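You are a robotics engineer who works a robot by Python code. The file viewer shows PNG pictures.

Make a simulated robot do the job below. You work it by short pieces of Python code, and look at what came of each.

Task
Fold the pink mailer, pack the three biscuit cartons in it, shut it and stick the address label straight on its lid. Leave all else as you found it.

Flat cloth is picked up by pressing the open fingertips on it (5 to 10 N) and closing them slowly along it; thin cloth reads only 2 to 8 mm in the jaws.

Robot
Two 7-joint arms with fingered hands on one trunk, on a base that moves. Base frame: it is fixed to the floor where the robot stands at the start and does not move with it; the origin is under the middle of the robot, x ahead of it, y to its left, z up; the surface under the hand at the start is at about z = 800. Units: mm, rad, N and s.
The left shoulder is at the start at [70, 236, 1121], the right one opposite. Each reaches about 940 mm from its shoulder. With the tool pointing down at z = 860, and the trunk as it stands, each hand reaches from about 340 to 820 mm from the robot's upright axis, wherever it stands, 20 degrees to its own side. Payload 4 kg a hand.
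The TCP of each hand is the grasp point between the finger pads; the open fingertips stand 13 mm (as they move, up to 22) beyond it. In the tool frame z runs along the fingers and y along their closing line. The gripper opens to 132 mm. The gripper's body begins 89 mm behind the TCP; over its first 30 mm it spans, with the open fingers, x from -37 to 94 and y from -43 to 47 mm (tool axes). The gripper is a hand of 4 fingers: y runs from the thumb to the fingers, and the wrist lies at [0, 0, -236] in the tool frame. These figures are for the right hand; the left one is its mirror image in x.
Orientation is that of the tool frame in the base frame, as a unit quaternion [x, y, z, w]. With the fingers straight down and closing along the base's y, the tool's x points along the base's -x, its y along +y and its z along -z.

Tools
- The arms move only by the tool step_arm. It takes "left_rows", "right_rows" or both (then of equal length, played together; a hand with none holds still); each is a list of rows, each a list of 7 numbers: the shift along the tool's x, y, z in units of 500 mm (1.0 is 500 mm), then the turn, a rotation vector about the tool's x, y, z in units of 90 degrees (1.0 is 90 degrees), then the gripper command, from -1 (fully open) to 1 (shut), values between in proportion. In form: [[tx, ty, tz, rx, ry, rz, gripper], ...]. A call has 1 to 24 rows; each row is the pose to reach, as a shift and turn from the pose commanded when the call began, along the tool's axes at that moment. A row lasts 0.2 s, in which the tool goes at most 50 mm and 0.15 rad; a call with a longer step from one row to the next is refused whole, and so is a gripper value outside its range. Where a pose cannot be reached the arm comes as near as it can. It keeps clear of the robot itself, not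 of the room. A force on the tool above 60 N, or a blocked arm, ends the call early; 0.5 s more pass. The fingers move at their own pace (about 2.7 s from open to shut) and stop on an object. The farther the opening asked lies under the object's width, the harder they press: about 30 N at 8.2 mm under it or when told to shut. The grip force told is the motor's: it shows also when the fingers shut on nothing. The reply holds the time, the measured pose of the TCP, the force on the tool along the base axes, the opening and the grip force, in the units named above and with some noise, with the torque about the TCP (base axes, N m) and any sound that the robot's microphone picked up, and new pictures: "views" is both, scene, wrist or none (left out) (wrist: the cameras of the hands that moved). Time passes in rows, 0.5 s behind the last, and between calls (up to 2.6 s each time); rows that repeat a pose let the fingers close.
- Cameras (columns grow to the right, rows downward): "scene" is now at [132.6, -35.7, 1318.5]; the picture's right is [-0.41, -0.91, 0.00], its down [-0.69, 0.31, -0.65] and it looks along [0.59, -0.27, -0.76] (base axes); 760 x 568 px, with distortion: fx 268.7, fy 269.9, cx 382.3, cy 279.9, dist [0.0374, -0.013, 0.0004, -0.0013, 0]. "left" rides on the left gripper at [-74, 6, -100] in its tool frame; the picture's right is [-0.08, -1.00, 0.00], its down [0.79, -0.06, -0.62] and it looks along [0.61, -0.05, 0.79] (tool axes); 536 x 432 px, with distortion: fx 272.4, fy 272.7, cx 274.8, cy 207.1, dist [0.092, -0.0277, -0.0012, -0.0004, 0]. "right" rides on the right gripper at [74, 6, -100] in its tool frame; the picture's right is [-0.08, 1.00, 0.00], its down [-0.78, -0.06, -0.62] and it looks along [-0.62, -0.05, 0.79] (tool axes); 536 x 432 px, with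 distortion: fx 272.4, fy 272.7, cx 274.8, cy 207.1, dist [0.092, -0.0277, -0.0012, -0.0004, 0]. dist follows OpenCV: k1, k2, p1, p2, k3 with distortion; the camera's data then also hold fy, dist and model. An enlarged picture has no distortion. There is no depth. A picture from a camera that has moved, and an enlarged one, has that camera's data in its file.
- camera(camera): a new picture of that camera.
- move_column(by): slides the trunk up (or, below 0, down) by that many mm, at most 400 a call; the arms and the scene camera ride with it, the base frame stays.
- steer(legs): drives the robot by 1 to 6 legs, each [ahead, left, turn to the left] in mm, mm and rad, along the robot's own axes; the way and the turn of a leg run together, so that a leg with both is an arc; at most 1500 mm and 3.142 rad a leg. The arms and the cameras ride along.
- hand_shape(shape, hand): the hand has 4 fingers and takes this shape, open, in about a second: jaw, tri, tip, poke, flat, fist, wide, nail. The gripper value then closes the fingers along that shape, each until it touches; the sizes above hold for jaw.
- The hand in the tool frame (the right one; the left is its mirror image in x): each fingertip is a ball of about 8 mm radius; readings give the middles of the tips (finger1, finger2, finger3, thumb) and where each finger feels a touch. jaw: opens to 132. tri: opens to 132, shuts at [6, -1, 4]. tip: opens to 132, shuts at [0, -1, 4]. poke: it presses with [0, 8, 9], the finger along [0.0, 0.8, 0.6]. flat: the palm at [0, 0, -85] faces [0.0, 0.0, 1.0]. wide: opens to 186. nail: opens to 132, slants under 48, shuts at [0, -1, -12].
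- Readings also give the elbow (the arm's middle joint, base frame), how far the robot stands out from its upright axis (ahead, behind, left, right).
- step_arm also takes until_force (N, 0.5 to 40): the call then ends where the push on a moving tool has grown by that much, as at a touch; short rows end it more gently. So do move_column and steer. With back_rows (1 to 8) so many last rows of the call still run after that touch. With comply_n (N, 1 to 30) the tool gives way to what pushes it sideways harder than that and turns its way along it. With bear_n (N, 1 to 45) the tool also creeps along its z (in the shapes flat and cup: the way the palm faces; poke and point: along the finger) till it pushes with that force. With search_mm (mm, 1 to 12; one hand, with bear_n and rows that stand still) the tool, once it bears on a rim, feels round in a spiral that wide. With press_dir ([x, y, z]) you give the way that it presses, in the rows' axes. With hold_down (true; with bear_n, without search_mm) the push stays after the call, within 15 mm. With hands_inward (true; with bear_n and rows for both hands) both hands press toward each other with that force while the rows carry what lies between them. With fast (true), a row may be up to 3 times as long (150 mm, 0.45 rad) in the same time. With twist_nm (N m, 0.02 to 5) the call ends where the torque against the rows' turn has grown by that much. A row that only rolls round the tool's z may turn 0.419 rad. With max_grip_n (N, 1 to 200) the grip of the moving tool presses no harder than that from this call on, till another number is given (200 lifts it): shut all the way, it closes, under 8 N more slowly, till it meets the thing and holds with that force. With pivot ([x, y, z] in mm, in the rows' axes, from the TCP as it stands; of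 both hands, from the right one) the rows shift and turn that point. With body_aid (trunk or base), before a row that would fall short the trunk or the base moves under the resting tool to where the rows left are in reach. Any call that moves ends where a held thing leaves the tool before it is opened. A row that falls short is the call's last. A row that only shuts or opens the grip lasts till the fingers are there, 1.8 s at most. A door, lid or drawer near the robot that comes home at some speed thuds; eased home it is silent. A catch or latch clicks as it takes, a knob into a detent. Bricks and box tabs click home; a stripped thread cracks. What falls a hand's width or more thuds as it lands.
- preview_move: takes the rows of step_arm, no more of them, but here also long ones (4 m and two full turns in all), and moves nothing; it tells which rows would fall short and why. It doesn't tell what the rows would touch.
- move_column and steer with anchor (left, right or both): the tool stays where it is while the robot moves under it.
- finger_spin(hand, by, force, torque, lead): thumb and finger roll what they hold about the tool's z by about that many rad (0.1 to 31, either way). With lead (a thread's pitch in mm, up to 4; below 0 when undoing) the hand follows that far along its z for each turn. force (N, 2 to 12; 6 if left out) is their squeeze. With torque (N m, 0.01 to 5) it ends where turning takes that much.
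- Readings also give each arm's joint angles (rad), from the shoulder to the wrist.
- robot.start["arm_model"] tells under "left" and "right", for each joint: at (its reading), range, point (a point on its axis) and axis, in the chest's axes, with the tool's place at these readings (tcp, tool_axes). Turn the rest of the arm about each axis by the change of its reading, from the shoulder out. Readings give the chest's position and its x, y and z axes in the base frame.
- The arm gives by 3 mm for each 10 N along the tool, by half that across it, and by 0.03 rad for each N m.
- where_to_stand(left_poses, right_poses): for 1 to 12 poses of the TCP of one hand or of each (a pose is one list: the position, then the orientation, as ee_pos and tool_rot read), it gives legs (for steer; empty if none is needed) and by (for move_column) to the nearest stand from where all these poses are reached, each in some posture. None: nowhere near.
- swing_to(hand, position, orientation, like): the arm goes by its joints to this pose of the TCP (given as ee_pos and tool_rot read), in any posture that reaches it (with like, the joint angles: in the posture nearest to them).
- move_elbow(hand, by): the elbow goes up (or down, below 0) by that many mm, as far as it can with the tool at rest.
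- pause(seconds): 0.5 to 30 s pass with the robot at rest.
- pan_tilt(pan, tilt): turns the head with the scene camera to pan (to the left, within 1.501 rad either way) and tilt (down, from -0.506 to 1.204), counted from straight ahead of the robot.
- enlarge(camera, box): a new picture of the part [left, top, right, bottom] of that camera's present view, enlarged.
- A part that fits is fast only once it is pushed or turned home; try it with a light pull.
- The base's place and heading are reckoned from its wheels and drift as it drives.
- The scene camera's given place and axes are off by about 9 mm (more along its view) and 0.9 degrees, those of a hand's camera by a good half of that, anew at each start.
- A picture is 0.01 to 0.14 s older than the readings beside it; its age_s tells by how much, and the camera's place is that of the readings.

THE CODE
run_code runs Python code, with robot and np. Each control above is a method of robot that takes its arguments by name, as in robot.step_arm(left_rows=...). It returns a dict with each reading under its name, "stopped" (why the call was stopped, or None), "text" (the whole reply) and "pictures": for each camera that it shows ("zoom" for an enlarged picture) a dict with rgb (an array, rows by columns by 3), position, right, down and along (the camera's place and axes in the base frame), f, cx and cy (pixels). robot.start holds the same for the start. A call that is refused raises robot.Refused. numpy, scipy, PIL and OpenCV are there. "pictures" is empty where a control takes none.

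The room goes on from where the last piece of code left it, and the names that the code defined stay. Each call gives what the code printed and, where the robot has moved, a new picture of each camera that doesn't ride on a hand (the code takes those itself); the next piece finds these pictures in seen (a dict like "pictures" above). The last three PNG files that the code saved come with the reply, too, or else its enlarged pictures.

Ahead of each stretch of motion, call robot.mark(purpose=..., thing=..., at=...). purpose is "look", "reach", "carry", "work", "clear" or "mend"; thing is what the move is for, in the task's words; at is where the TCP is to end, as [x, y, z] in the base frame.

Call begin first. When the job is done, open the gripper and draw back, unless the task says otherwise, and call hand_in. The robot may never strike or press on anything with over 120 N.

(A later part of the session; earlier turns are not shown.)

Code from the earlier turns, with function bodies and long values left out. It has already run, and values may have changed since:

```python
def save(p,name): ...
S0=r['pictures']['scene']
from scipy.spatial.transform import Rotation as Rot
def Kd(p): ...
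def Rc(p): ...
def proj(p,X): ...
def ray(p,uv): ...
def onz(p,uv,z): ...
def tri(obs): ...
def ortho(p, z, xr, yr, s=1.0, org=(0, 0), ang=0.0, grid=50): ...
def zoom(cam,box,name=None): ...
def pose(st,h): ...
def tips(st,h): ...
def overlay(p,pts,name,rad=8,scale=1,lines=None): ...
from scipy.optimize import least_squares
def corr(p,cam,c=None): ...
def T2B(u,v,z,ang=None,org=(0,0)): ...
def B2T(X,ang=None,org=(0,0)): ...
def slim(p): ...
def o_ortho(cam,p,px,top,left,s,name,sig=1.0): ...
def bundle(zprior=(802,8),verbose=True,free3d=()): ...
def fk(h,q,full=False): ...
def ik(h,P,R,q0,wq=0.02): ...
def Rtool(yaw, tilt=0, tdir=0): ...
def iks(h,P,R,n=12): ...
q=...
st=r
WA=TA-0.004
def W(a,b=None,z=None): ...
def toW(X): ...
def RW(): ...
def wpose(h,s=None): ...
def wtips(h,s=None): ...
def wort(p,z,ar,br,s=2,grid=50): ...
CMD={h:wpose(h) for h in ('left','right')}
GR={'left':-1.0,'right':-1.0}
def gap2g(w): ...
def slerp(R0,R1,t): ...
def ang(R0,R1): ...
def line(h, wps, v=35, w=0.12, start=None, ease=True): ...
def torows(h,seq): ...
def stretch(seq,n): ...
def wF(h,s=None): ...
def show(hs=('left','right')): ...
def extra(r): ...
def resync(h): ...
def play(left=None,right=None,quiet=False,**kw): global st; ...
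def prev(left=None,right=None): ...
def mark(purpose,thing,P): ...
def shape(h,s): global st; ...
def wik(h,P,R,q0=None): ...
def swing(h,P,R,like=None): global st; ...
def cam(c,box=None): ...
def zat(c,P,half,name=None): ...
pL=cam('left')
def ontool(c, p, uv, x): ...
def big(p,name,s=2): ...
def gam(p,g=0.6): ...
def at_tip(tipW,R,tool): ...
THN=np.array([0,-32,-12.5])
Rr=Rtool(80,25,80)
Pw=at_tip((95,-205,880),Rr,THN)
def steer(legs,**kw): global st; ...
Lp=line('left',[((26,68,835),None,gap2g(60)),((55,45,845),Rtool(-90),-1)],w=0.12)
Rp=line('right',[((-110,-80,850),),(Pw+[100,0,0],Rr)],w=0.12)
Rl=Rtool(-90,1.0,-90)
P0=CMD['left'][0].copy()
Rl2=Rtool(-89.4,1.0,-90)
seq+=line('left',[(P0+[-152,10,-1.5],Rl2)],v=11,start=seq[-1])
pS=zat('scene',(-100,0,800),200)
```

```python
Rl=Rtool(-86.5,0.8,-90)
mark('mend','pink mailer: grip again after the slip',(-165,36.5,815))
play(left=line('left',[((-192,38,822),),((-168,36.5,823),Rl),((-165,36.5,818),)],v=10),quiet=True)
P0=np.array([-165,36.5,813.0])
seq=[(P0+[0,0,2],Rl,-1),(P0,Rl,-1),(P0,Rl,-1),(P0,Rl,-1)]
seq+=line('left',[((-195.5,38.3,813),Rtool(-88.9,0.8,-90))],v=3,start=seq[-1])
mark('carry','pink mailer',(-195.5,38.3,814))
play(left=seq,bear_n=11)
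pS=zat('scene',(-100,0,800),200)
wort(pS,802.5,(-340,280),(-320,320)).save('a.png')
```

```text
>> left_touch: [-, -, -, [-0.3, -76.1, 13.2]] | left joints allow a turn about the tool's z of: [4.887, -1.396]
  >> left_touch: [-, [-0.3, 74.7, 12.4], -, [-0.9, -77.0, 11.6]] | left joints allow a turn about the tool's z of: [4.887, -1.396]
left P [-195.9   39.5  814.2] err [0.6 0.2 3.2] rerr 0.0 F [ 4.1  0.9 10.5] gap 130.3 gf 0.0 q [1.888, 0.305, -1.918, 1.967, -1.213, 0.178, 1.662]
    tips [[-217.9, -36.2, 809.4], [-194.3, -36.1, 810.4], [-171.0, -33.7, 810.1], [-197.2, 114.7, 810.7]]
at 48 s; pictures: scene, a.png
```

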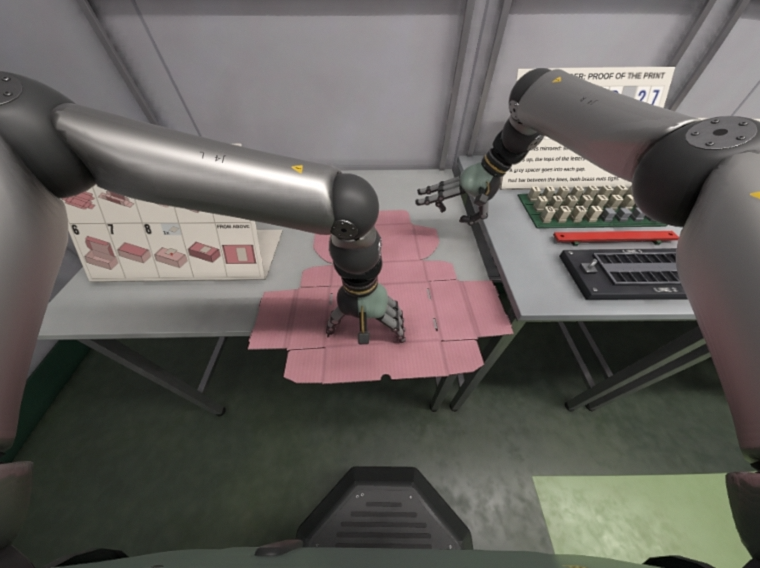

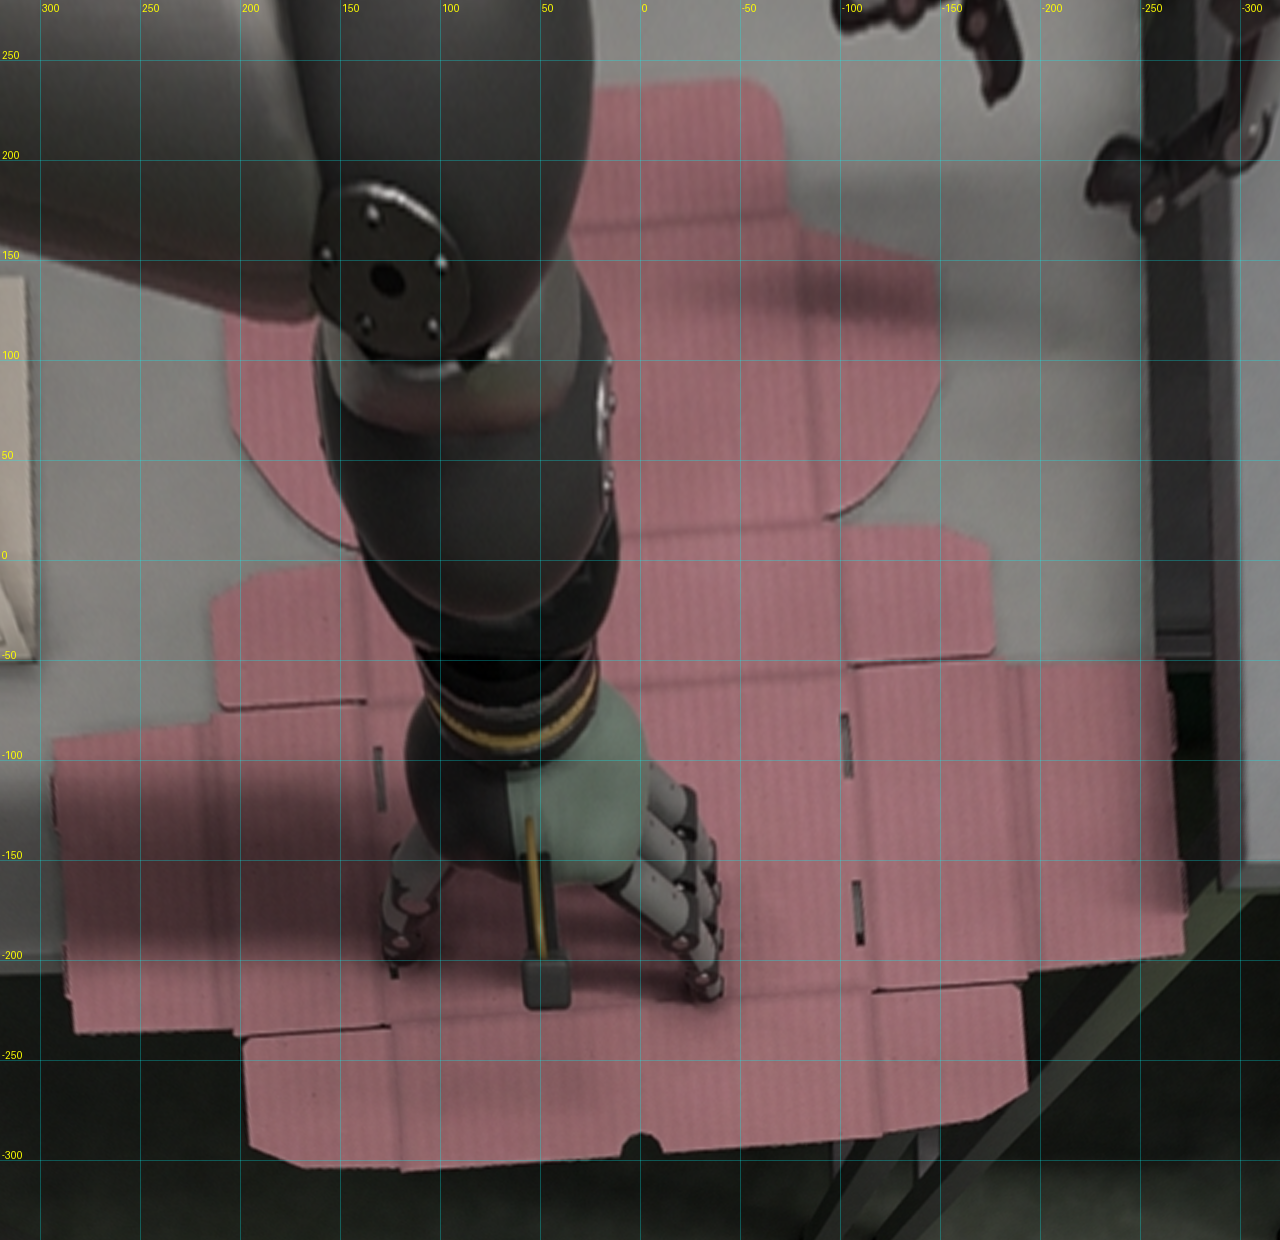

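```python
def rot_about(P,R,c,axis,deg):
    Q=Rot.from_rotvec(np.array(axis,float)/np.linalg.norm(axis)*np.radians(deg)).as_matrix()
    return np.array(c,float)+Q@(np.array(P,float)-c),Q@R
Lflat=(CMD['left'][0].copy(),CMD['left'][1].copy())
ax=np.array([np.sin(np.radians(1.3)),-np.cos(np.radians(1.3)),0]); ce=np.array([-189.5,0,800])
seq=[rot_about(*Lflat,ce,ax,d)+(-1,) for d in (1,3,5.5,8,10.5,12,12)]
mark('work','pink mailer: tip it on the table edge',seq[-1][0])
play(left=seq)
pS=zat('scene',(-50,-50,800),170,'a.png')
big(cam('right'),'b.png'); big(cam('left'),'c.png')
```

```text
>> left_touch: [[-22.7, 73.9, 12.2], -, -, [1.0, -76.3, 11.2]] | left joints allow a turn about the tool's z of: [5.061, -1.222]
left P [-198.4   37.   812.7] err [ 0.2 -2.3  3.2] rerr 0.3 F [ 1.2 -1.5 11.8] gap 132.1 gf 0.0 q [1.906, 0.284, -1.923, 2.129, -1.229, -0.063, 1.829]
    tips [[-219.3, -38.6, 803.2], [-196.5, -37.0, 809.3], [-173.6, -36.7, 812.8], [-198.7, 111.9, 807.5]]
at 50 s; pictures: scene, a.png, b.png, c.png
```

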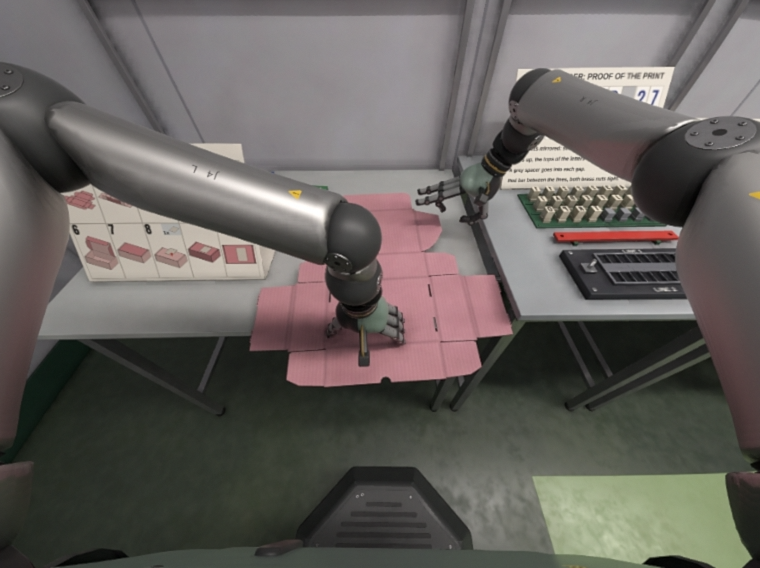

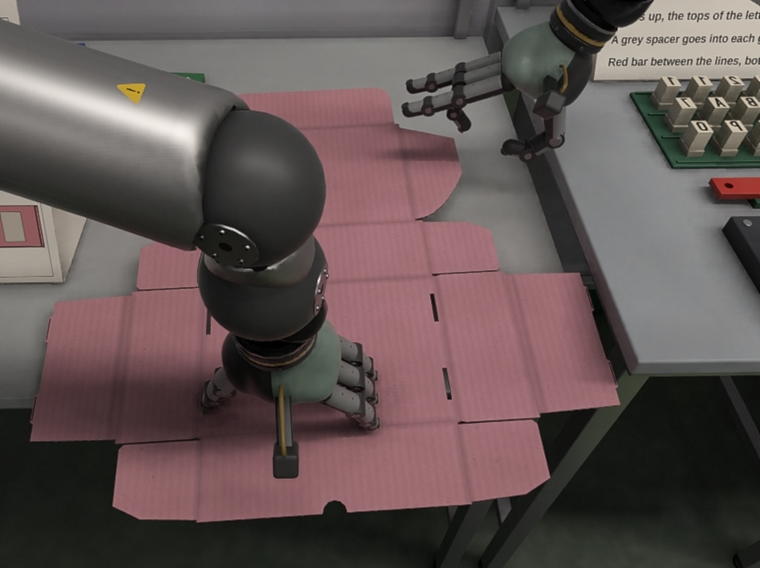

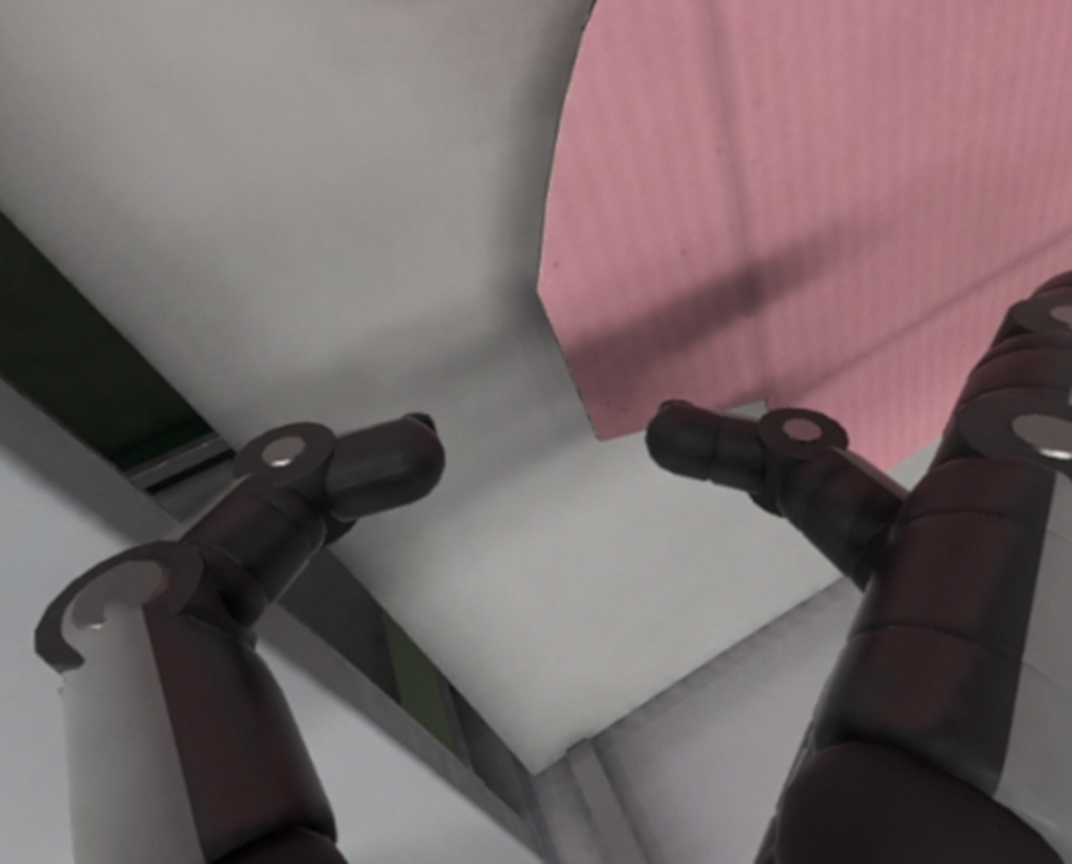

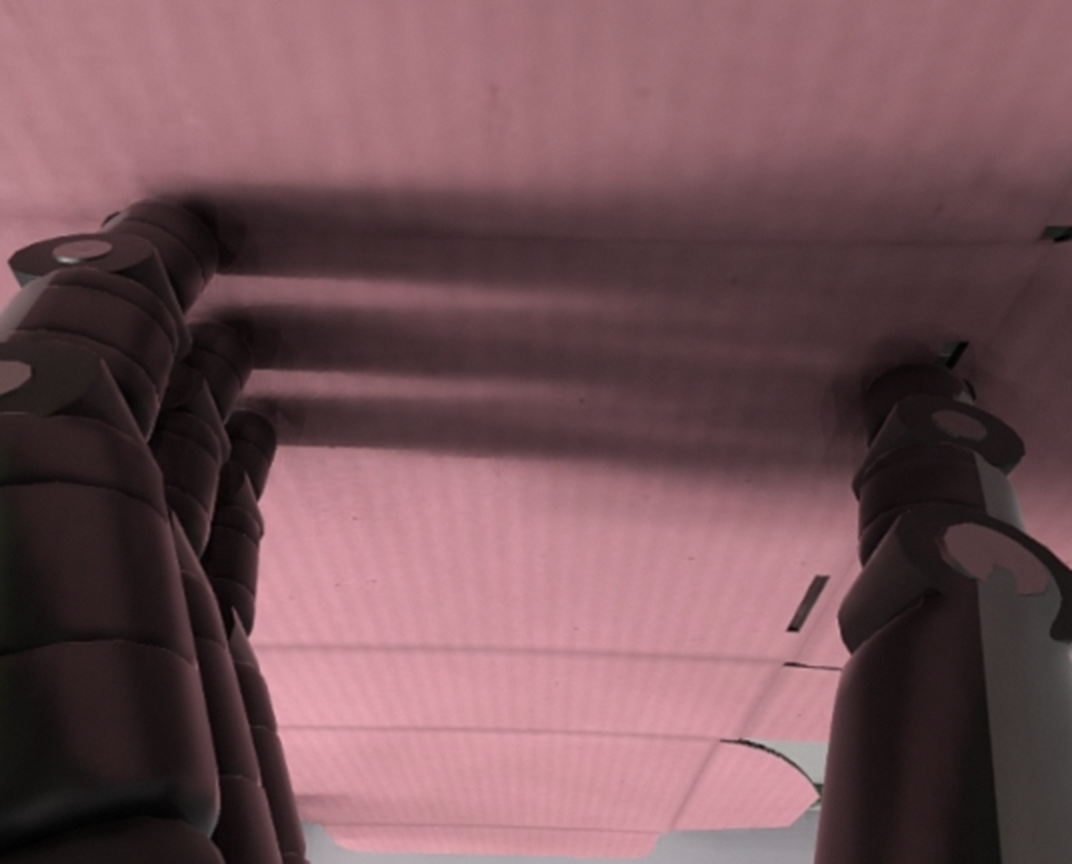

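```python
def mir(L,s): return [(a,s*b) for a,b in L]
PAN={'base':(None,None,None,[(-78.5,-122.5),(78.5,-122.5),(78.5,122.5),(-78.5,122.5)]),
 'F':('base',(-78.5,0),(0,1),[(-78.5,-120),(-154.5,-120),(-154.5,120),(-78.5,120)]),
 'B':('base',(78.5,0),(0,-1),[(78.5,-120),(154,-120),(154,120),(78.5,120)]),
 'lid':('B',(154,0),(0,-1),[(154,-112.5),(309.5,-112.5),(309.5,112.5),(154,112.5)]),
 'tuck':('lid',(309.5,0),(0,-1),[(309.5,-108.5),(360,-107),(374,-101),(379,-88),(379,88),(374,101),(360,107),(309.5,108.5)])}
for n,s in (('L',1),('R',-1)):
    PAN['Fe'+n]=('F',(0,s*119.5),(s,0),mir([(-82,120),(-82,191),(-85,194.5),(-137,194.5),(-149,170),(-152.5,120)],s))
    PAN['Be'+n]=('B',(0,s*119.5),(s,0),mir([(82,120),(82,191),(85,194.5),(137,194.5),(149,170),(152,120)],s))
    PAN['w'+n]=('lid',(0,s*112.5),(s,0),mir([(156,112.5),(160,130),(175,148),(200,166),(222,178),(280,178),(302,112.5)],s))
    PAN['o'+n]=('base',(0,s*122.5),(s,0),mir([(-81,122.5),(-81,198),(81,198),(81,122.5)],s))
    PAN['s'+n]=('o'+n,(0,s*197.5),(s,0),mir([(-77.5,198),(-77.5,205),(77.5,205),(77.5,198)],s))
    PAN['i'+n]=('s'+n,(0,s*205),(s,0),mir([(-77,205),(-74,278),(74,278),(77,205)],s))
M={'a':-143.,'b':10.5,'z':801.25,'yaw':4.2,'pitch':0.,'roll':0.}
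for k in PAN:
    if k!='base': M[k]=0.
def pT(n,m=None):
    m=m or M
    if n=='base':
        return Rot.from_euler('ZYX',[m['yaw'],-m['pitch'],m['roll']],degrees=True).as_matrix(),np.array([m['a'],m['b'],m['z']])
    par,c,ax,_=PAN[n]; R,t=pT(par,m); c=np.array([c[0],c[1],0.])
    Q=Rot.from_rotvec(np.array([ax[0],ax[1],0.])*np.radians(m[n])).as_matrix()
    return R@Q,t+R@(c-Q@c)
def mp(n,a,b,h=0,m=None):
    R,t=pT(n,m); return R@np.array([a,b,h],float)+t
def mm(**kw): d=dict(M); d.update(kw); return d
def wire(m=None):
    L=[]
    for n,(par,c,ax,poly) in PAN.items():
        L.append([W(mp(n,a,b,1.25,m)) for a,b in poly+poly[:1]])
    for s in (1,-1):
        for a0 in (26,-58): L.append([W(mp('base',a0,s*117,1.25,m)),W(mp('base',a0+32,s*117,1.25,m))])
    return L
def ov(p,name,s=None,m=None):
    s=s or (2 if p['rgb'].shape[1]<600 else 1.5)
    overlay(p,None,name,scale=s,lines=wire(m))
def fit(obs,free,prior=None):
    # obs: (picture, (u,v), panel, a, b)
    x0=np.array([M[k] for k in free],float)
    def f(x):
        m=mm(**dict(zip(free,x))); r=[]
        for p,uv,n,a,b in obs:
            X=W(mp(n,a,b,1.25,m)); d=(X-p['position'])@p['along']
            r.append((proj(p,X)[0]-uv)*d/p['f'])
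        r.append((x-x0)*0.02)
        if prior: r.append(np.atleast_1d(prior(m)))
        return np.concatenate(r)
    s=least_squares(f,x0,loss='soft_l1',f_scale=2); M.update(dict(zip(free,map(float,s.x))))
    print({k:round(M[k],1) for k in free}); print('res mm',s.fun[:2*len(obs)].round(1))
pR=cam('right'); h=lambda u,v:((u+.5)/2-.5,(v+.5)/2-.5)
obs=[(pS,(461,173),'wR',222,-178),(pS,(455,139),'wR',280,-178),(pS,(417,219),'lid',156,-112.5),(pS,(434,307),'base',42,-117),(pS,(448,383),'base',-42,-117),(pS,(30,441),'iL',-74,278),(pS,(56,299),'iL',74,278),(pS,(619,406),'iR',-74,-278),(pS,(583,273),'iR',74,-278),(pS,(197,521),'F',-154.5,120),(pS,(472,503),'F',-154.5,-120),(pS,(395,124),'lid',309.5,-112.5),
 (pR,h(538,291),'wR',222,-178),(pR,h(599,440),'wR',280,-178)]
M['pitch']=12;M['z']=811
fit(obs,['a','b','z','yaw','pitch','B','lid','wR','F','oL','oR'],prior=lambda m:(m['z']-801.25-(m['a']+189.5)*np.tan(np.radians(m['pitch'])))*1.0)
print(mp('wR',222,-178),mp('wR',280,-178),mp('tuck',379,-88),tri([(pS,(461,173)),(pR,h(538,291))]))
ov(pS,'a.png'); ov(pR,'b.png')
```

```text
{'a': -144.9, 'b': 9.9, 'z': 810.1, 'yaw': 4.2, 'pitch': 11.3, 'B': -3.2, 'lid': -0.8, 'wR': -0.4, 'F': 4.7, 'oL': -0.7, 'oR': -0.1}
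res mm [ 1.2  0.3 -1.7 -0.3 -1.8 -0.3  0.7 -0.5 -0.6  0.7 -0.1  0.6 -1.6  0.9  0.6  0.1 -4.  -1.  -0.8  0.2  0.1  0.4  4.5  0.3 -1.2  1.4 -1.2  1.7]
[  86.9 -151.4  844.2] [ 144.2 -147.1  851.5] [235.5 -50.2 864.6] (array([ 415.7, -574.7,  846.5]), array([0.3, 0.3]))
at 50 s; pictures: a.png, b.png
```

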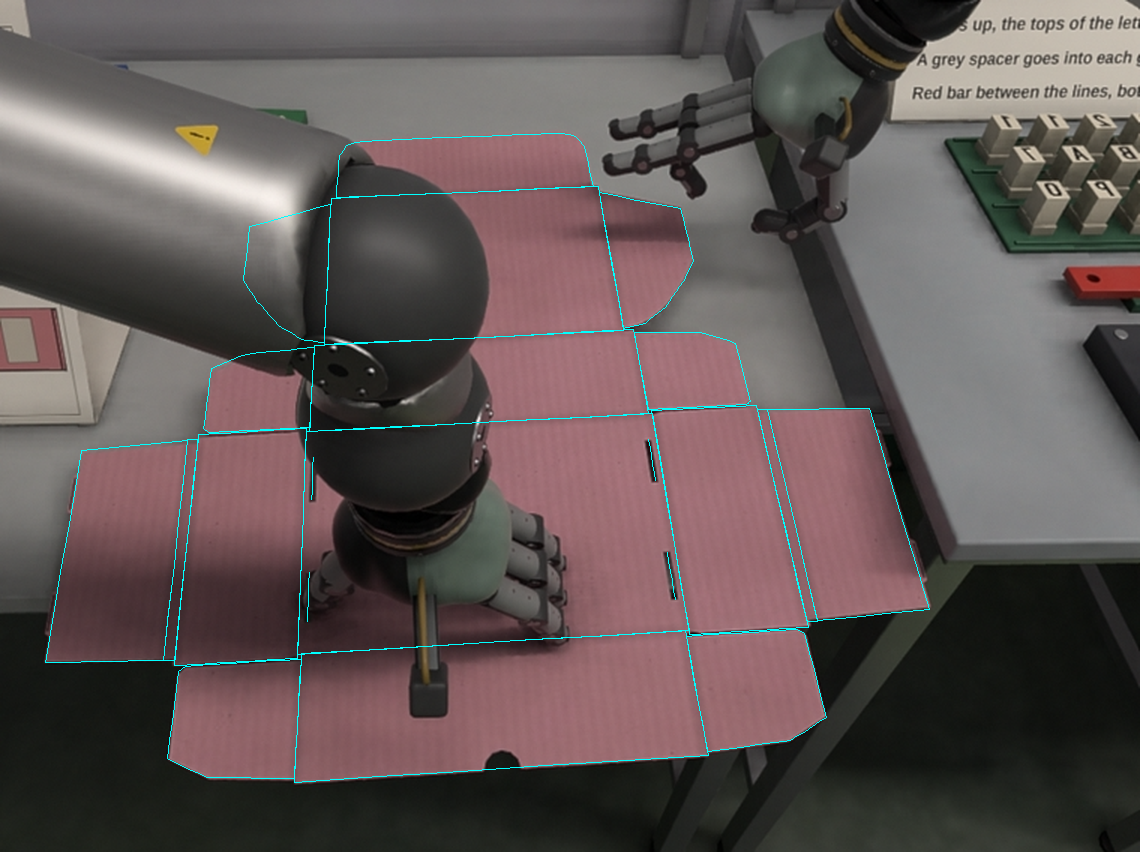

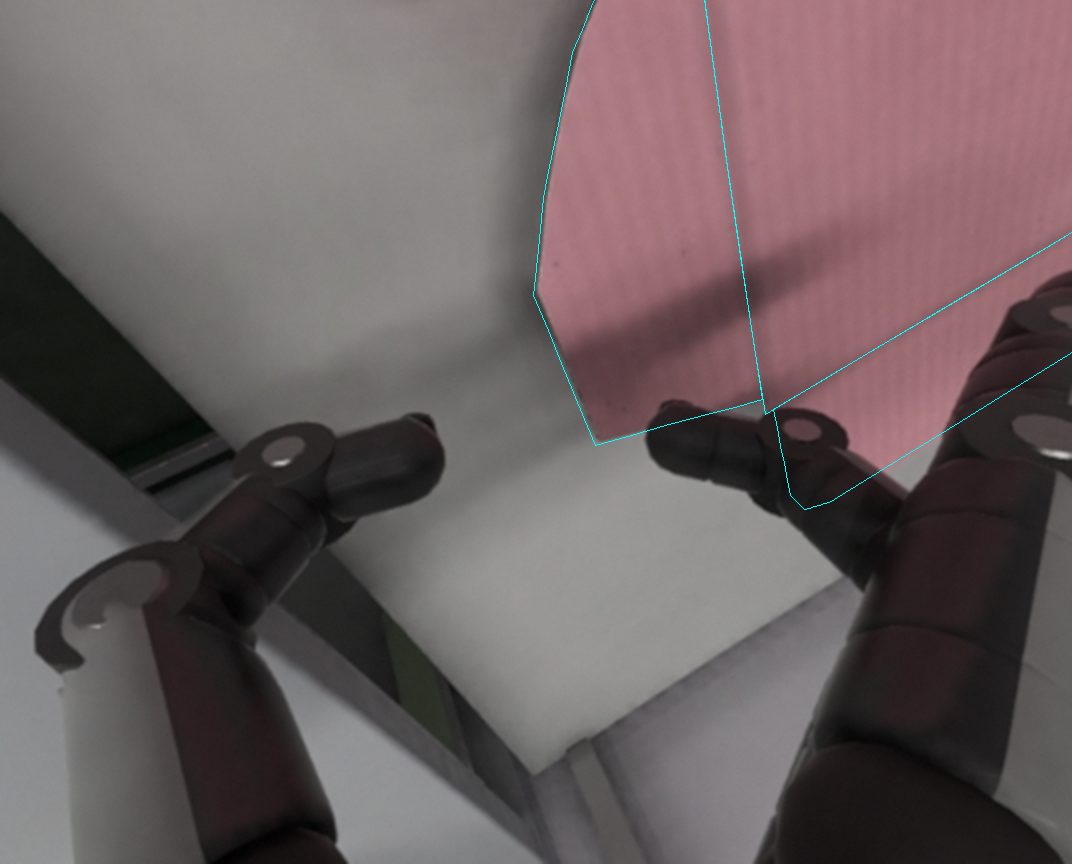

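```python
print('jaw50 finger',ontool('left',dict(pL,**{}),(270/2,254/2),-32) if False else '')
def camtool(c):
    p=cam(c); P,R=pose(st,c); q=dict(slim(p)); q['position']=R.T@(p['position']-P)
    for k in ('right','down','along'): q[k]=R.T@p[k]
    return q
CT={c:camtool(c) for c in ('left','right')}
def ont(c,uv,x):
    v=ray(CT[c],uv)[0]; o=CT[c]['position']; return o+v*(x-o[0])/v[0]
print('jaw50',ont('left',(135,127),-32),ont('left',(31,185),-33),ont('left',(400,208.5),-9),ont('left',(500,282),-10))
print('jaw132',ont('left',(41,125),-32),ont('left',(2,188),-33),ont('left',(489,215),-9),ont('left',(515,282),-10))
print('nail44',ont('right',(401,215),9),ont('right',(141,226),9),ont('right',(56,298),10),ont('right',(527,218),33))
```

```text
jaw50 finger 
jaw50 [-32.   47.  -13.2] [-33.   53.1 -47.8] [ -9.  -44.2 -15. ] [-10.  -59.3 -46.7]
jaw132 [-32.   70.5 -17.9] [-33.   57.2 -49.4] [ -9.  -75.9 -15.5] [-10.  -63.5 -46.3]
nail44 [  9.   52.9 -16.6] [  9.  -51.6 -13.7] [ 10.  -64.3 -46.7] [ 33.   65.3 -47.7]
at 50 s; pictures: none, as the robot has not moved
```

```python
from matplotlib.path import Path as MPath
JAW={0:((8,5),(26,-8),(43,-42),(-10,4),(-24,-10),(-48,-40)),50:((33,4.5),(47,-13),(53,-48),(-35,4),(-44,-15),(-59,-47)),132:((74,5),(70.5,-18),(57,-49),(-76,4),(-76,-15.5),(-63.5,-46)),186:((101,-13),(88,-32),(66,-56),(-103,-13),(-92,-31),(-72,-56))}
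def jawj(gap):
    ks=sorted(JAW); A=np.array([JAW[k] for k in ks],float)
    return np.array([[np.interp(gap,ks,A[:,i,j]) for j in range(2)] for i in range(6)])
def hand_spheres(h,shp,gap):
    S=[];N=[]
    def chain(x,pts,name):
        for i in range(len(pts)-1):
            for t in np.linspace(0,1,5)[(1 if i else 0):]:
                p=np.array(pts[i])*(1-t)+np.array(pts[i+1])*t
                S.append((x,p[0],p[1],8 if (i==0 and t<1) else 10)); N.append(name+('tip' if i==0 and t<0.3 else str(i)))
    if shp=='nail':
        d=(gap-44)/2
        chain(0,[(30+d,-11),(52+d,-17),(57+d/2,-50),(28,-92)],'f')
        chain(0,[(-32-d,-12.5),(-51.6-d,-14),(-64-d/2,-47),(-35,-88)],'th')
        for x in (-23,23): chain(x,[(100,-10),(88,-27),(65,-50),(28,-92)],'idle')
    else:
        J=jawj(gap)
        for x in (-23,0,23): chain(x,[J[0],J[1],J[2],(28,-92)],'f')
        chain(0,[J[3],J[4],J[5],(-35,-88)],'th')
    for x in (-18,0,18):
        for y in (-24,0,25):
            for z in (-107,-125,-145): S.append((x,y,z,21)); N.append('palm')
    for z in (-170,-195,-220): S.append((0,0,z,37)); N.append('wrist')
    for z in (-245,-290): S.append((0,0,z,46)); N.append('wrist')
    S.append((78,6,-104,20)); N.append('cam'); S.append((55,6,-120,12)); N.append('cam'); S.append((70,6,-140,10)); N.append('cam')
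    S.append((-50,0,-135,17)); N.append('block'); S.append((-50,0,-165,17)); N.append('block')
    S=np.array(S,float)
    if h=='left': S[:,0]*=-1
    return S,np.array(N)
def hworld(h,P,R,shp,gap):
    S,N=hand_spheres(h,shp,gap); return np.array(P)+S[:,:3]@R.T,S[:,3],N
def pdist(X,n,m=None):
    R,t=pT(n,m); L=(X-t)@R; poly=np.array(PAN[n][3],float)
    ins=MPath(poly).contains_points(L[:,:2]); d=np.full(len(X),1e9)
    for i in range(len(poly)):
        a,b=poly[i],poly[(i+1)%len(poly)]; u=np.clip((L[:,:2]-a)@(b-a)/((b-a)@(b-a)),0,1)
        d=np.minimum(d,np.linalg.norm(L[:,:2]-a-u[:,None]*(b-a),axis=1))
    d[ins]=0
    return np.hypot(d,np.maximum(np.abs(L[:,2])-1.25,0))
def boxd(X,lo,hi): return np.linalg.norm(np.maximum(0,np.maximum(np.array(lo)-X,X-np.array(hi))),axis=1)
def env(X):
    Xe=X.copy(); Xe[:,0]+=0.0227*X[:,1]
    d={'table':boxd(Xe,(-189.5,-254,775),(495,780,800)),'table2':boxd(Xe,(-172,-1200,790),(500,-283,826))}
    c0=np.array([-52,0,800.]); u=np.array([162,0,256.]); Lc=np.linalg.norm(u); u/=Lc; n=np.array([u[2],0,-u[0]])
    Y=np.c_[(X-c0)@u,X[:,1],(X-c0)@n]; d['card']=boxd(Y,(0,303,-1),(Lc,735,2))
    return d
def clear(h,P,R,shp,gap,m=None,other=None,thr=8,skip=()):
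    X,r,N=hworld(h,P,R,shp,gap); out={}
    D={n:pdist(X,n,m) for n in PAN}; D.update(env(X))
    if other is not None:
        X2,r2,_=hworld(*other); D['hand']=(np.linalg.norm(X[:,None]-X2[None],axis=2)-r2[None]).min(1)-25
    for n,d in D.items():
        d=d-r
        for part in set(N[d<thr]):
            if (n,part) not in skip: out[n+':'+part]=round(float(d[N==part].min()),1)
    return out
def ytool(a,b,z=0): return mp('base',a,b,z)
# left hold after the rock back
mflat=mm(pitch=0,z=801.25,a=-144.3,F=0,oL=0,oR=0,wR=0,lid=0,B=0)
Rh=Rot.from_rotvec(np.radians(3.2)*np.array([-np.cos(np.radians(4.2)),-np.sin(np.radians(4.2)),0])).as_matrix()@Rtool(-85.8,20,4.2)
T=np.array([[-23.3,73.6,5.7],[0.1,-75.7,4.1]])@Rh.T; print('near finger, thumb',T)
Rh=Rot.from_rotvec(np.radians(3.4)*np.array([np.cos(np.radians(4.2)),np.sin(np.radians(4.2)),0])*np.sign(T[0,2]-T[1,2])*1).as_matrix()@Rtool(-85.8,20,4.2) if abs(T[0,2]-T[1,2])>2 else Rh
T=np.array([[-23.3,73.6,5.7],[0.1,-75.7,4.1]])@Rh.T; print(T)
Ph=mp('base',8,28,0,mflat); Ph[2]=810.5-T[:,2].mean(); print(Ph,wik('left',Ph,Rh))
def backpose(th):
    m=dict(mflat,B=th); c=mp('wR',266,-168,-9.75,m)
    psi=np.interp(th,[15,45,90,115],[84,105,135,148]); tau=np.interp(th,[15,45,90,115],[30,32,25,15])
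    R=Rtool(psi+4,tau,psi+4); return at_tip(c,R,THN),R,m
q=None
for th in (14,30,45,60,75,90,100,115):
    P,R,m=backpose(th); q,e,mg,el=wik('right',P,R,q)
    print(th,P,q,round(e,1),round(mg,2),clear('right',P,R,'nail',44,m,('left',Ph,Rh,'jaw',132)),'L',clear('left',Ph,Rh,'jaw',132,m,thr=15,skip=[(a,b) for a in ('base','table','oL') for b in ('ftip','thtip','f0','th0')]))
```

```text
Traceback (most recent call last):
  File "code31", line 1, in <module>
    from matplotlib.path import Path as MPath
ModuleNotFoundError: No module named 'matplotlib'
at 50 s; pictures: none, as the robot has not moved
```

```python
JAW={0:((8,5),(26,-8),(43,-42),(-10,4),(-24,-10),(-48,-40)),50:((33,4.5),(47,-13),(53,-48),(-35,4),(-44,-15),(-59,-47)),132:((74,5),(70.5,-18),(57,-49),(-76,4),(-76,-15.5),(-63.5,-46)),186:((101,-13),(88,-32),(66,-56),(-103,-13),(-92,-31),(-72,-56))}
def jawj(gap):
    ks=sorted(JAW); A=np.array([JAW[k] for k in ks],float)
    return np.array([[np.interp(gap,ks,A[:,i,j]) for j in range(2)] for i in range(6)])
def hand_spheres(h,shp,gap):
    S=[];N=[]
    def chain(x,pts,name):
        for i in range(len(pts)-1):
            for t in np.linspace(0,1,5)[(1 if i else 0):]:
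                p=np.array(pts[i])*(1-t)+np.array(pts[i+1])*t
                S.append((x,p[0],p[1],8 if (i==0 and t<1) else 10)); N.append(name+('tip' if i==0 and t<0.3 else str(i)))
    if shp=='nail':
        d=(gap-44)/2
        chain(0,[(30+d,-11),(52+d,-17),(57+d/2,-50),(28,-92)],'f')
        chain(0,[(-32-d,-12.5),(-51.6-d,-14),(-64-d/2,-47),(-35,-88)],'th')
        for x in (-23,23): chain(x,[(100,-10),(88,-27),(65,-50),(28,-92)],'idle')
    else:
        J=jawj(gap)
        for x in (-23,0,23): chain(x,[J[0],J[1],J[2],(28,-92)],'f')
        chain(0,[J[3],J[4],J[5],(-35,-88)],'th')
    for x in (-18,0,18):
        for y in (-24,0,25):
            for z in (-107,-125,-145): S.append((x,y,z,21)); N.append('palm')
    for z in (-170,-195,-220): S.append((0,0,z,37)); N.append('wrist')
    for z in (-245,-290): S.append((0,0,z,46)); N.append('wrist')
    S.append((78,6,-104,20)); N.append('cam'); S.append((55,6,-120,12)); N.append('cam'); S.append((70,6,-140,10)); N.append('cam')
    S.append((-50,0,-135,17)); N.append('block'); S.append((-50,0,-165,17)); N.append('block')
    S=np.array(S,float)
    if h=='left': S[:,0]*=-1
    return S,np.array(N)
def hworld(h,P,R,shp,gap):
    S,N=hand_spheres(h,shp,gap); return np.array(P)+S[:,:3]@R.T,S[:,3],N
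def pdist(X,n,m=None):
    R,t=pT(n,m); L=(X-t)@R; poly=np.array(PAN[n][3],float)
    ins=np.zeros(len(X),bool); d=np.full(len(X),1e9)
    for i in range(len(poly)):
        a,b=poly[i],poly[(i+1)%len(poly)]; u=np.clip((L[:,:2]-a)@(b-a)/((b-a)@(b-a)),0,1)
        d=np.minimum(d,np.linalg.norm(L[:,:2]-a-u[:,None]*(b-a),axis=1))
        if a[1]!=b[1]: ins^=((a[1]>L[:,1])!=(b[1]>L[:,1]))&(L[:,0]<a[0]+(L[:,1]-a[1])*(b[0]-a[0])/(b[1]-a[1]))
    d[ins]=0
    return np.hypot(d,np.abs(L[:,2]))-1.25
def boxd(X,lo,hi): return np.linalg.norm(np.maximum(0,np.maximum(np.array(lo)-X,X-np.array(hi))),axis=1)
def env(X):
    Xe=X.copy(); Xe[:,0]+=0.0227*X[:,1]
    d={'table':boxd(Xe,(-189.5,-254,775),(495,780,800)),'table2':boxd(Xe,(-176,-1200,790),(500,-283,826))}
    c0=np.array([-52,0,800.]); u=np.array([162,0,256.]); Lc=np.linalg.norm(u); u/=Lc; n=np.array([u[2],0,-u[0]])
    Y=np.c_[(X-c0)@u,X[:,1],(X-c0)@n]; d['card']=boxd(Y,(0,303,-1),(Lc,735,2))
    return d
def clear(h,P,R,shp,gap,m=None,other=None,thr=8,skip=()):
    X,r,N=hworld(h,P,R,shp,gap); out={}
    D={n:pdist(X,n,m) for n in PAN}; D.update(env(X))
    if other is not None:
        X2,r2,_=hworld(*other); D['hand']=(np.linalg.norm(X[:,None]-X2[None],axis=2)-r2[None]).min(1)-25
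    for n,d in D.items():
        d=d-r
        for part in sorted(set(N[d<thr])):
            if (n,part) not in skip: out[n+':'+str(part)]=round(float(d[N==part].min()),1)
    return out
mflat=mm(pitch=0,z=801.25,a=-144.3,F=0,oL=0,oR=0,wR=0,lid=0,B=0)
def level(R,p1,p2,axis):
    best=min(np.arange(-15,15,0.1),key=lambda d:abs((Rot.from_rotvec(np.array(axis)*np.radians(d)).as_matrix()@R@(np.array(p1)-np.array(p2)))[2]))
    return Rot.from_rotvec(np.array(axis)*np.radians(best)).as_matrix()@R
LT=np.array([[-23.3,73.6,5.7],[0.1,-75.7,4.1]])
Rh=level(Rtool(-85.8,20,4.2),LT[0],LT[1],[1,0,0]); T=LT@Rh.T; print(T)
Ph=mp('base',8,28,0,mflat); Ph[2]=810.5-T[:,2].mean(); print(Ph,wik('left',Ph,Rh))
def backpose(th):
    m=dict(mflat,B=th); c=mp('wR',266,-168,-9.75,m)
    psi=np.interp(th,[15,45,90,115],[84,105,135,148]); tau=np.interp(th,[15,45,90,115],[30,32,25,15])
    R=Rtool(psi+4,tau,psi+4); return at_tip(c,R,THN),R,m
q=None; SK=[(a,b) for a in ('base','table','oL') for b in ('ftip','thtip','f0','th0')]
for th in (14,30,45,60,75,90,100,115):
    P,R,m=backpose(th); q,e,mg,el=wik('right',P,R,q)
    print(th,P,q,round(e,1),round(mg,2),clear('right',P,R,'nail',44,m,('left',Ph,Rh,'jaw',132)),'L',clear('left',Ph,Rh,'jaw',132,m,thr=15,skip=SK))
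print('table2 z',tri([(corr(S0,'scene'),(669,372.5)),(pS,(637,361))]))
```

```text
[[-14.5 -75.6  -8.6]
 [ -4.1  75.2  -8.6]]
[-138.4   38.4  819.1] (array([ 2. ,  0.3, -2. ,  2. , -1.1, -0.2,  1.8]), np.float64(0.0028789817665821095), np.float64(0.3666703814365504), array([-249. ,  299.8, 1242.6]))
14 [ 131.4 -104.3  842.3] [ 1.7  0.1 -2.5  0.4 -0.3  1.2  1.3] 0.0 0.05 {'wR:th0': 4.4, 'wR:th1': 7.4, 'wR:thtip': 0.5} L {}
30 [ 108.2 -106.   892.3] [ 1.8  0.1 -2.5  0.5 -0.4  1.4  1.1] 0.0 0.04 {'wR:th0': 4.6, 'wR:thtip': 0.5} L {}
45 [  74.5 -109.6  933.3] [ 1.9  0.1 -2.5  0.6 -0.5  1.4  0.9] 0.0 0.03 {'wR:th0': 5.3, 'wR:thtip': 0.5} L {}
60 [  31.8 -114.5  963.7] [ 2.   0.1 -2.6  0.8 -0.7  1.4  0.6] 0.0 0.01 {'wR:th0': 5.8, 'wR:thtip': 0.5} L {}
75 [ -17.3 -121.   983.4] [ 2.1  0.2 -2.5  1.  -0.9  1.4  0.3] 0.0 0.04 {'wR:th0': 6.5, 'wR:thtip': 0.5} L {}
90 [ -69.8 -128.6  990.9] [ 2.2  0.2 -2.4  1.2 -1.1  1.3  0.1] 0.0 0.12 {'tuck:idle2': 2.1, 'wR:th0': 7.0, 'wR:thtip': 0.5} L {}
100 [-104.4 -133.4  987.4] [ 2.3  0.3 -2.3  1.4 -1.1  1.1  0.1] 0.0 0.23 {'tuck:idle2': -1.7, 'wR:th0': 7.1, 'wR:thtip': 0.5} L {}
115 [-154.  -141.   971.5] [ 2.3  0.4 -2.2  1.7 -1.2  0.9  0.1] 0.0 0.31 {'tuck:idle1': 6.4, 'tuck:idle2': -5.2, 'wR:th0': 7.1, 'wR:thtip': 0.5} L {'lid:block': -12.6, 'lid:f2': 13.1, 'lid:palm': 2.3, 'lid:wrist': 1.4, 'tuck:block': 8.7, 'tuck:wrist': -13.2}
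table2 z (array([ 129.9, -610.7,  825. ]), array([4.1, 4.1]))
at 50 s; pictures: none, as the robot has not moved
```

```python
def lean(R,deg,head): 
    d=np.array([np.cos(np.radians(head)),np.sin(np.radians(head)),0])
    return Rot.from_rotvec(np.cross([0,0,-1.],d)*np.radians(deg)).as_matrix()@R
def backpose(th,m0=None):
    m=dict(mflat,B=th) if m0 is None else m0; c=mp('wR',262,-167.5,-9.75,m)
    psi=np.interp(th,[15,45,70,90,115],[88,110,140,160,165]); tau=np.interp(th,[15,45,90,115],[32,32,18,10])
    R=lean(Rtool(psi+4,tau,psi+4),np.interp(th,[15,60],[10,0]),0); return at_tip(c,R,THN),R,m
q=None
for th in (14,30,45,60,75,90,100,110):
    P,R,m=backpose(th); q,e,mg,el=wik('right',P,R,q)
    print(th,P,q,round(e,1),round(mg,2),clear('right',P,R,'nail',44,m,('left',Ph,Rh,'jaw',132)))
Pu,Ru,_=backpose(14,dict(M)); Pu=Pu+[0,0,-2]
Rp=line('right',[(Pu+[-2,-30,22],Ru),(Pu+[-2,-28,-2],),(Pu+[0,-14,-5],),(Pu,)],v=12)
for P,R,g in Rp: print(P,clear('right',P,R,'nail',44,M))
prev(right=Rp)
```

```text
14 [ 124.  -104.3  842.2] [ 1.7  0.2 -2.   0.6 -0.9  0.8  0.6] 0.0 0.53 {'wR:th0': 4.9, 'wR:th1': 7.9, 'wR:thtip': 0.5}
30 [ 101.4 -106.3  890. ] [ 1.8  0.1 -2.3  0.6 -0.7  1.2  0.7] 0.0 0.23 {'wR:th0': 5.1, 'wR:thtip': 0.5}
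45 [  68.5 -110.4  929.7] [ 1.9  0.1 -2.5  0.7 -0.6  1.4  0.7] 0.0 0.05 {'wR:th0': 5.8, 'wR:thtip': 0.5}
60 [  23.4 -118.5  958.9] [ 2.   0.1 -2.6  0.8 -0.9  1.4  0.2] 6.0 0.0 {'wR:th0': 7.2, 'wR:thtip': 0.5}
75 [ -26.3 -129.4  976.8] [ 2.1  0.  -2.6  0.9 -1.3  1.4 -0.3] 4.2 0.0 {'wR:thtip': 0.5}
90 [ -76.9 -141.1  982.8] [ 2.3  0.1 -2.5  1.3 -1.1  1.2 -0.3] 0.0 0.04 {'wR:thtip': 0.5}
100 [-109.  -144.7  979.7] [ 2.3  0.3 -2.4  1.5 -1.2  1.  -0.3] 0.0 0.2 {'wR:thtip': 0.5}
110 [-140.2 -148.2  971.2] [ 2.4  0.4 -2.3  1.7 -1.2  0.9 -0.2] 0.0 0.3 {'wR:thtip': 0.5}
[ 101.9 -165.2  877.8] {}
[ 106.1 -158.9  875.4] {}
[ 110.7 -151.9  872.7] {}
[ 115.9 -144.1  869.6] {}
[ 121.5 -135.7  866.3] {}
[ 122.6 -133.4  856.9] {}
[ 122.6 -132.5  846.4] {}
[ 123.3 -127.1  840.6] {'wR:ftip': 7.1}
[ 124.6 -118.5  838.8] {'wR:ftip': 4.9, 'wR:thtip': 7.6}
[ 124.6 -111.   841.2] {'wR:ftip': 7.2, 'wR:thtip': 4.8}
[ 124.6 -104.1  843.7] {'wR:th0': 6.9, 'wR:thtip': 2.5}
every row is in reach
right fingertips at the last pose, as now bent (base frame): [[463.0, -459.0, 900.0], [471.0, -525.0, 870.0], [506.0, -474.0, 908.0], [459.0, -578.0, 840.0]]
at 50 s; pictures: scene
```

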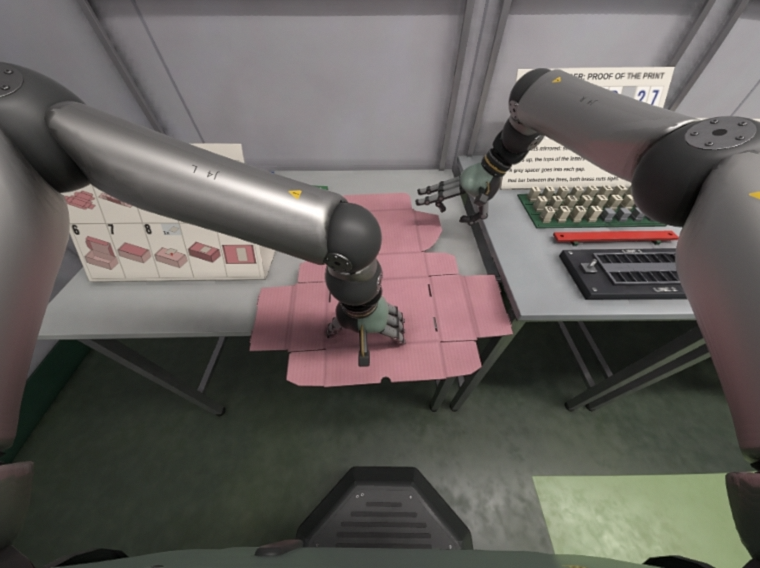

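```python
mark('reach','pink mailer: lid wing, to raise the back wall',Pu)
Rp=line('right',[(Pu+[-2,-30,22],Ru),(Pu+[-2,-27,0],),(Pu+[0,-13,-2.5],),(Pu+[0,0,0.5],)],v=12)
play(right=Rp)
big(cam('right'),'a.png'); zat('scene',(100,-130,850),64,'b.png');
```

```text
>> left_touch: [[-23.1, 74.1, 11.7], [0.2, 74.0, 12.4], -, [-0.7, -75.9, 10.7]] | right joints allow a turn about the tool's z of: [2.618, -4.189]
right P [ 123.6 -102.   846.7] err [-1.   2.1  2.5] rerr 0.5 F [-0.8 -0.2 -0.5] gap 42.3 gf 0.2 q [1.672, 0.243, -1.986, 0.658, -0.909, 0.77, 0.614]
    tips [[87.5, -23.0, 901.6], [118.1, -82.3, 871.5], [132.5, -21.6, 908.9], [126.2, -136.5, 841.4]]
at 52 s; pictures: scene, a.png, b.png
```

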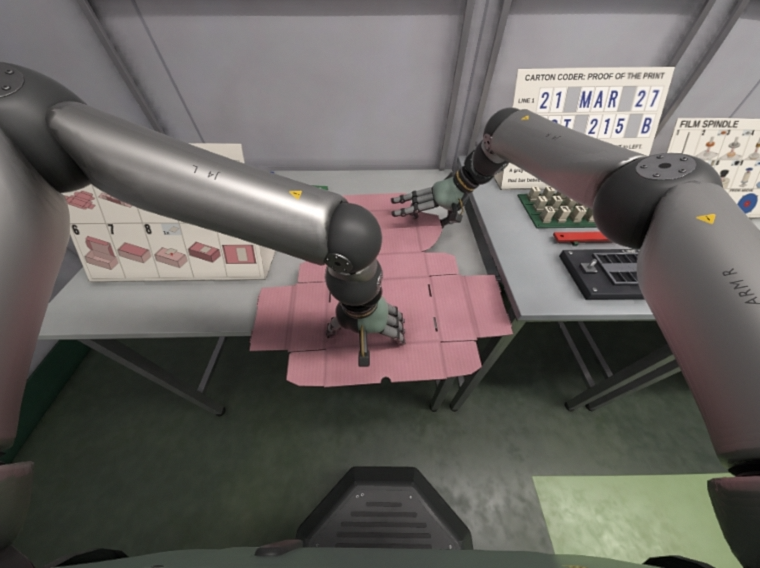

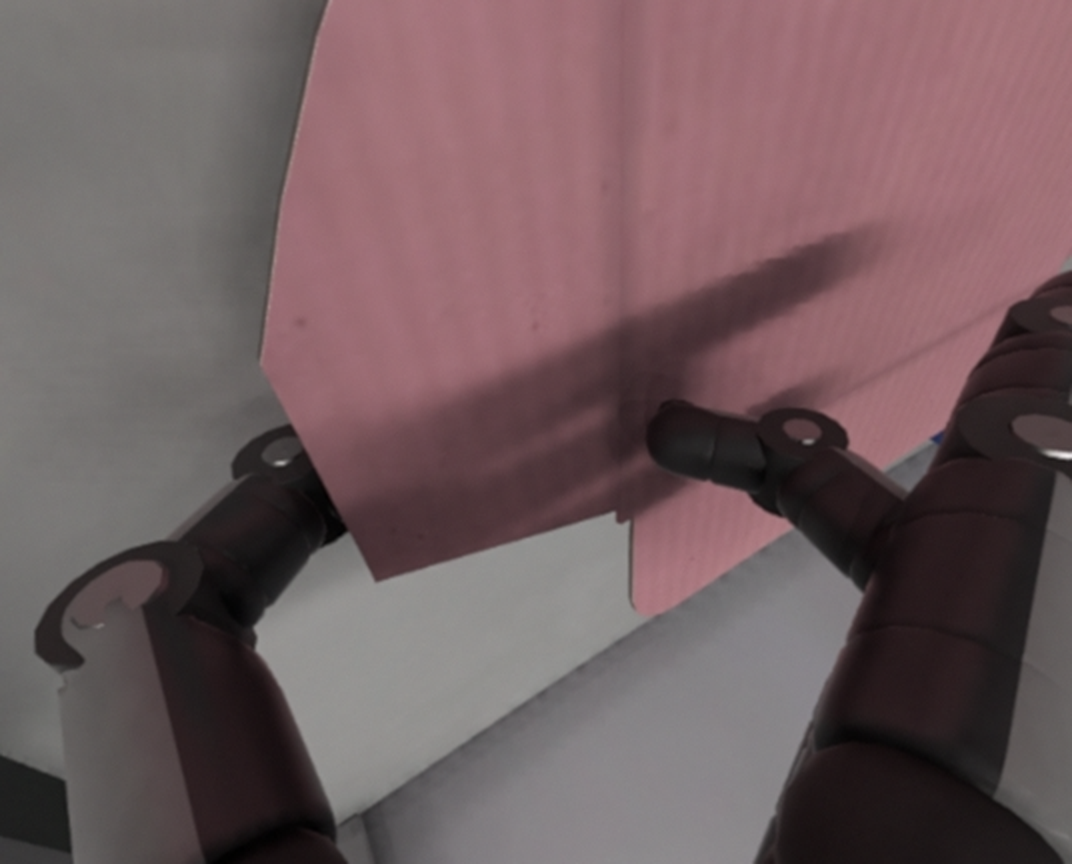

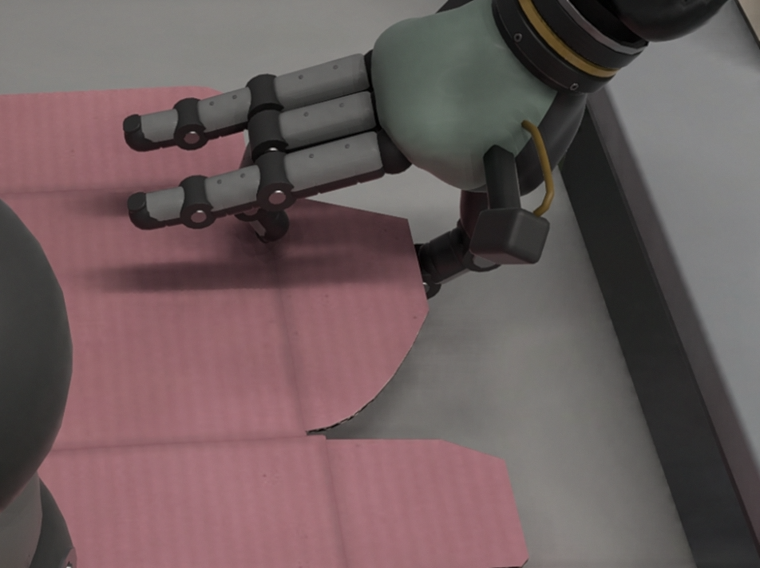

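```python
def pdir(h,d,R=None): 
    R=CMD[h][1] if R is None else R
    return [float(x) for x in R.T@np.array(d,float)]
def still(h,n): return [(CMD[h][0].copy(),CMD[h][1],GR[h])]*n
mark('work','pink mailer: hold its base down',Ph)
play(left=line('left',[((-200,38,822),),(Ph+[-4,0,18],Rh),(Ph+[0,0,1],)],v=10),quiet=True)
play(left=still('left',6),bear_n=14,hold_down=True,press_dir=pdir('left',(0,0,-1)))
show(['right'])
pS=zat('scene',(-50,-50,800),170,'a.png'); pR=cam('right'); big(pR,'b.png')
```

```text
>> left_touch: [[-25.3, 73.7, 11.1], -, -, [-5.2, -83.3, 9.5]] | right_touch: [-, -, -, [-0.1, -27.5, -19.3]] | left joints allow a turn about the tool's z of: [5.061, -1.222]
  >> left_mean force: [-1.3, -1.31, 10.51] | left_still pressing with: 14 | left_touch: [[-25.6, 76.2, 10.4], -, -, [-5.8, -85.1, 8.8]] | right_mean force: [-0.02, 0.25, -1.77] | right_touch: [-, -, -, [0.7, -27.4, -18.1]] | left joints allow a turn about the tool's z of: [5.061, -1.222]
left P [-139.3   36.7  818. ] err [-0.9 -0.3  4.2] rerr 0.0 F [-1.2 -2.3 14.7] gap 131.5 gf 0.0 q [1.902, 0.291, -1.953, 2.042, -1.203, -0.19, 1.813]
    tips [[-153.3, -39.1, 809.9], [-131.6, -37.0, 818.0], [-109.6, -34.8, 824.6], [-144.3, 112.8, 810.8]]
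right P [ 123.6 -102.6  845. ] err [-1.   1.5  0.8] rerr 0.5 F [-0.4  0.1 -2.6] gap 42.2 gf 0.0 q [1.669, 0.241, -1.986, 0.653, -0.906, 0.771, 0.613]
    tips [[87.4, -23.7, 900.1], [118.1, -82.9, 869.8], [132.4, -22.3, 907.4], [126.1, -136.1, 838.3]]
at 56 s; pictures: scene, a.png, b.png
```

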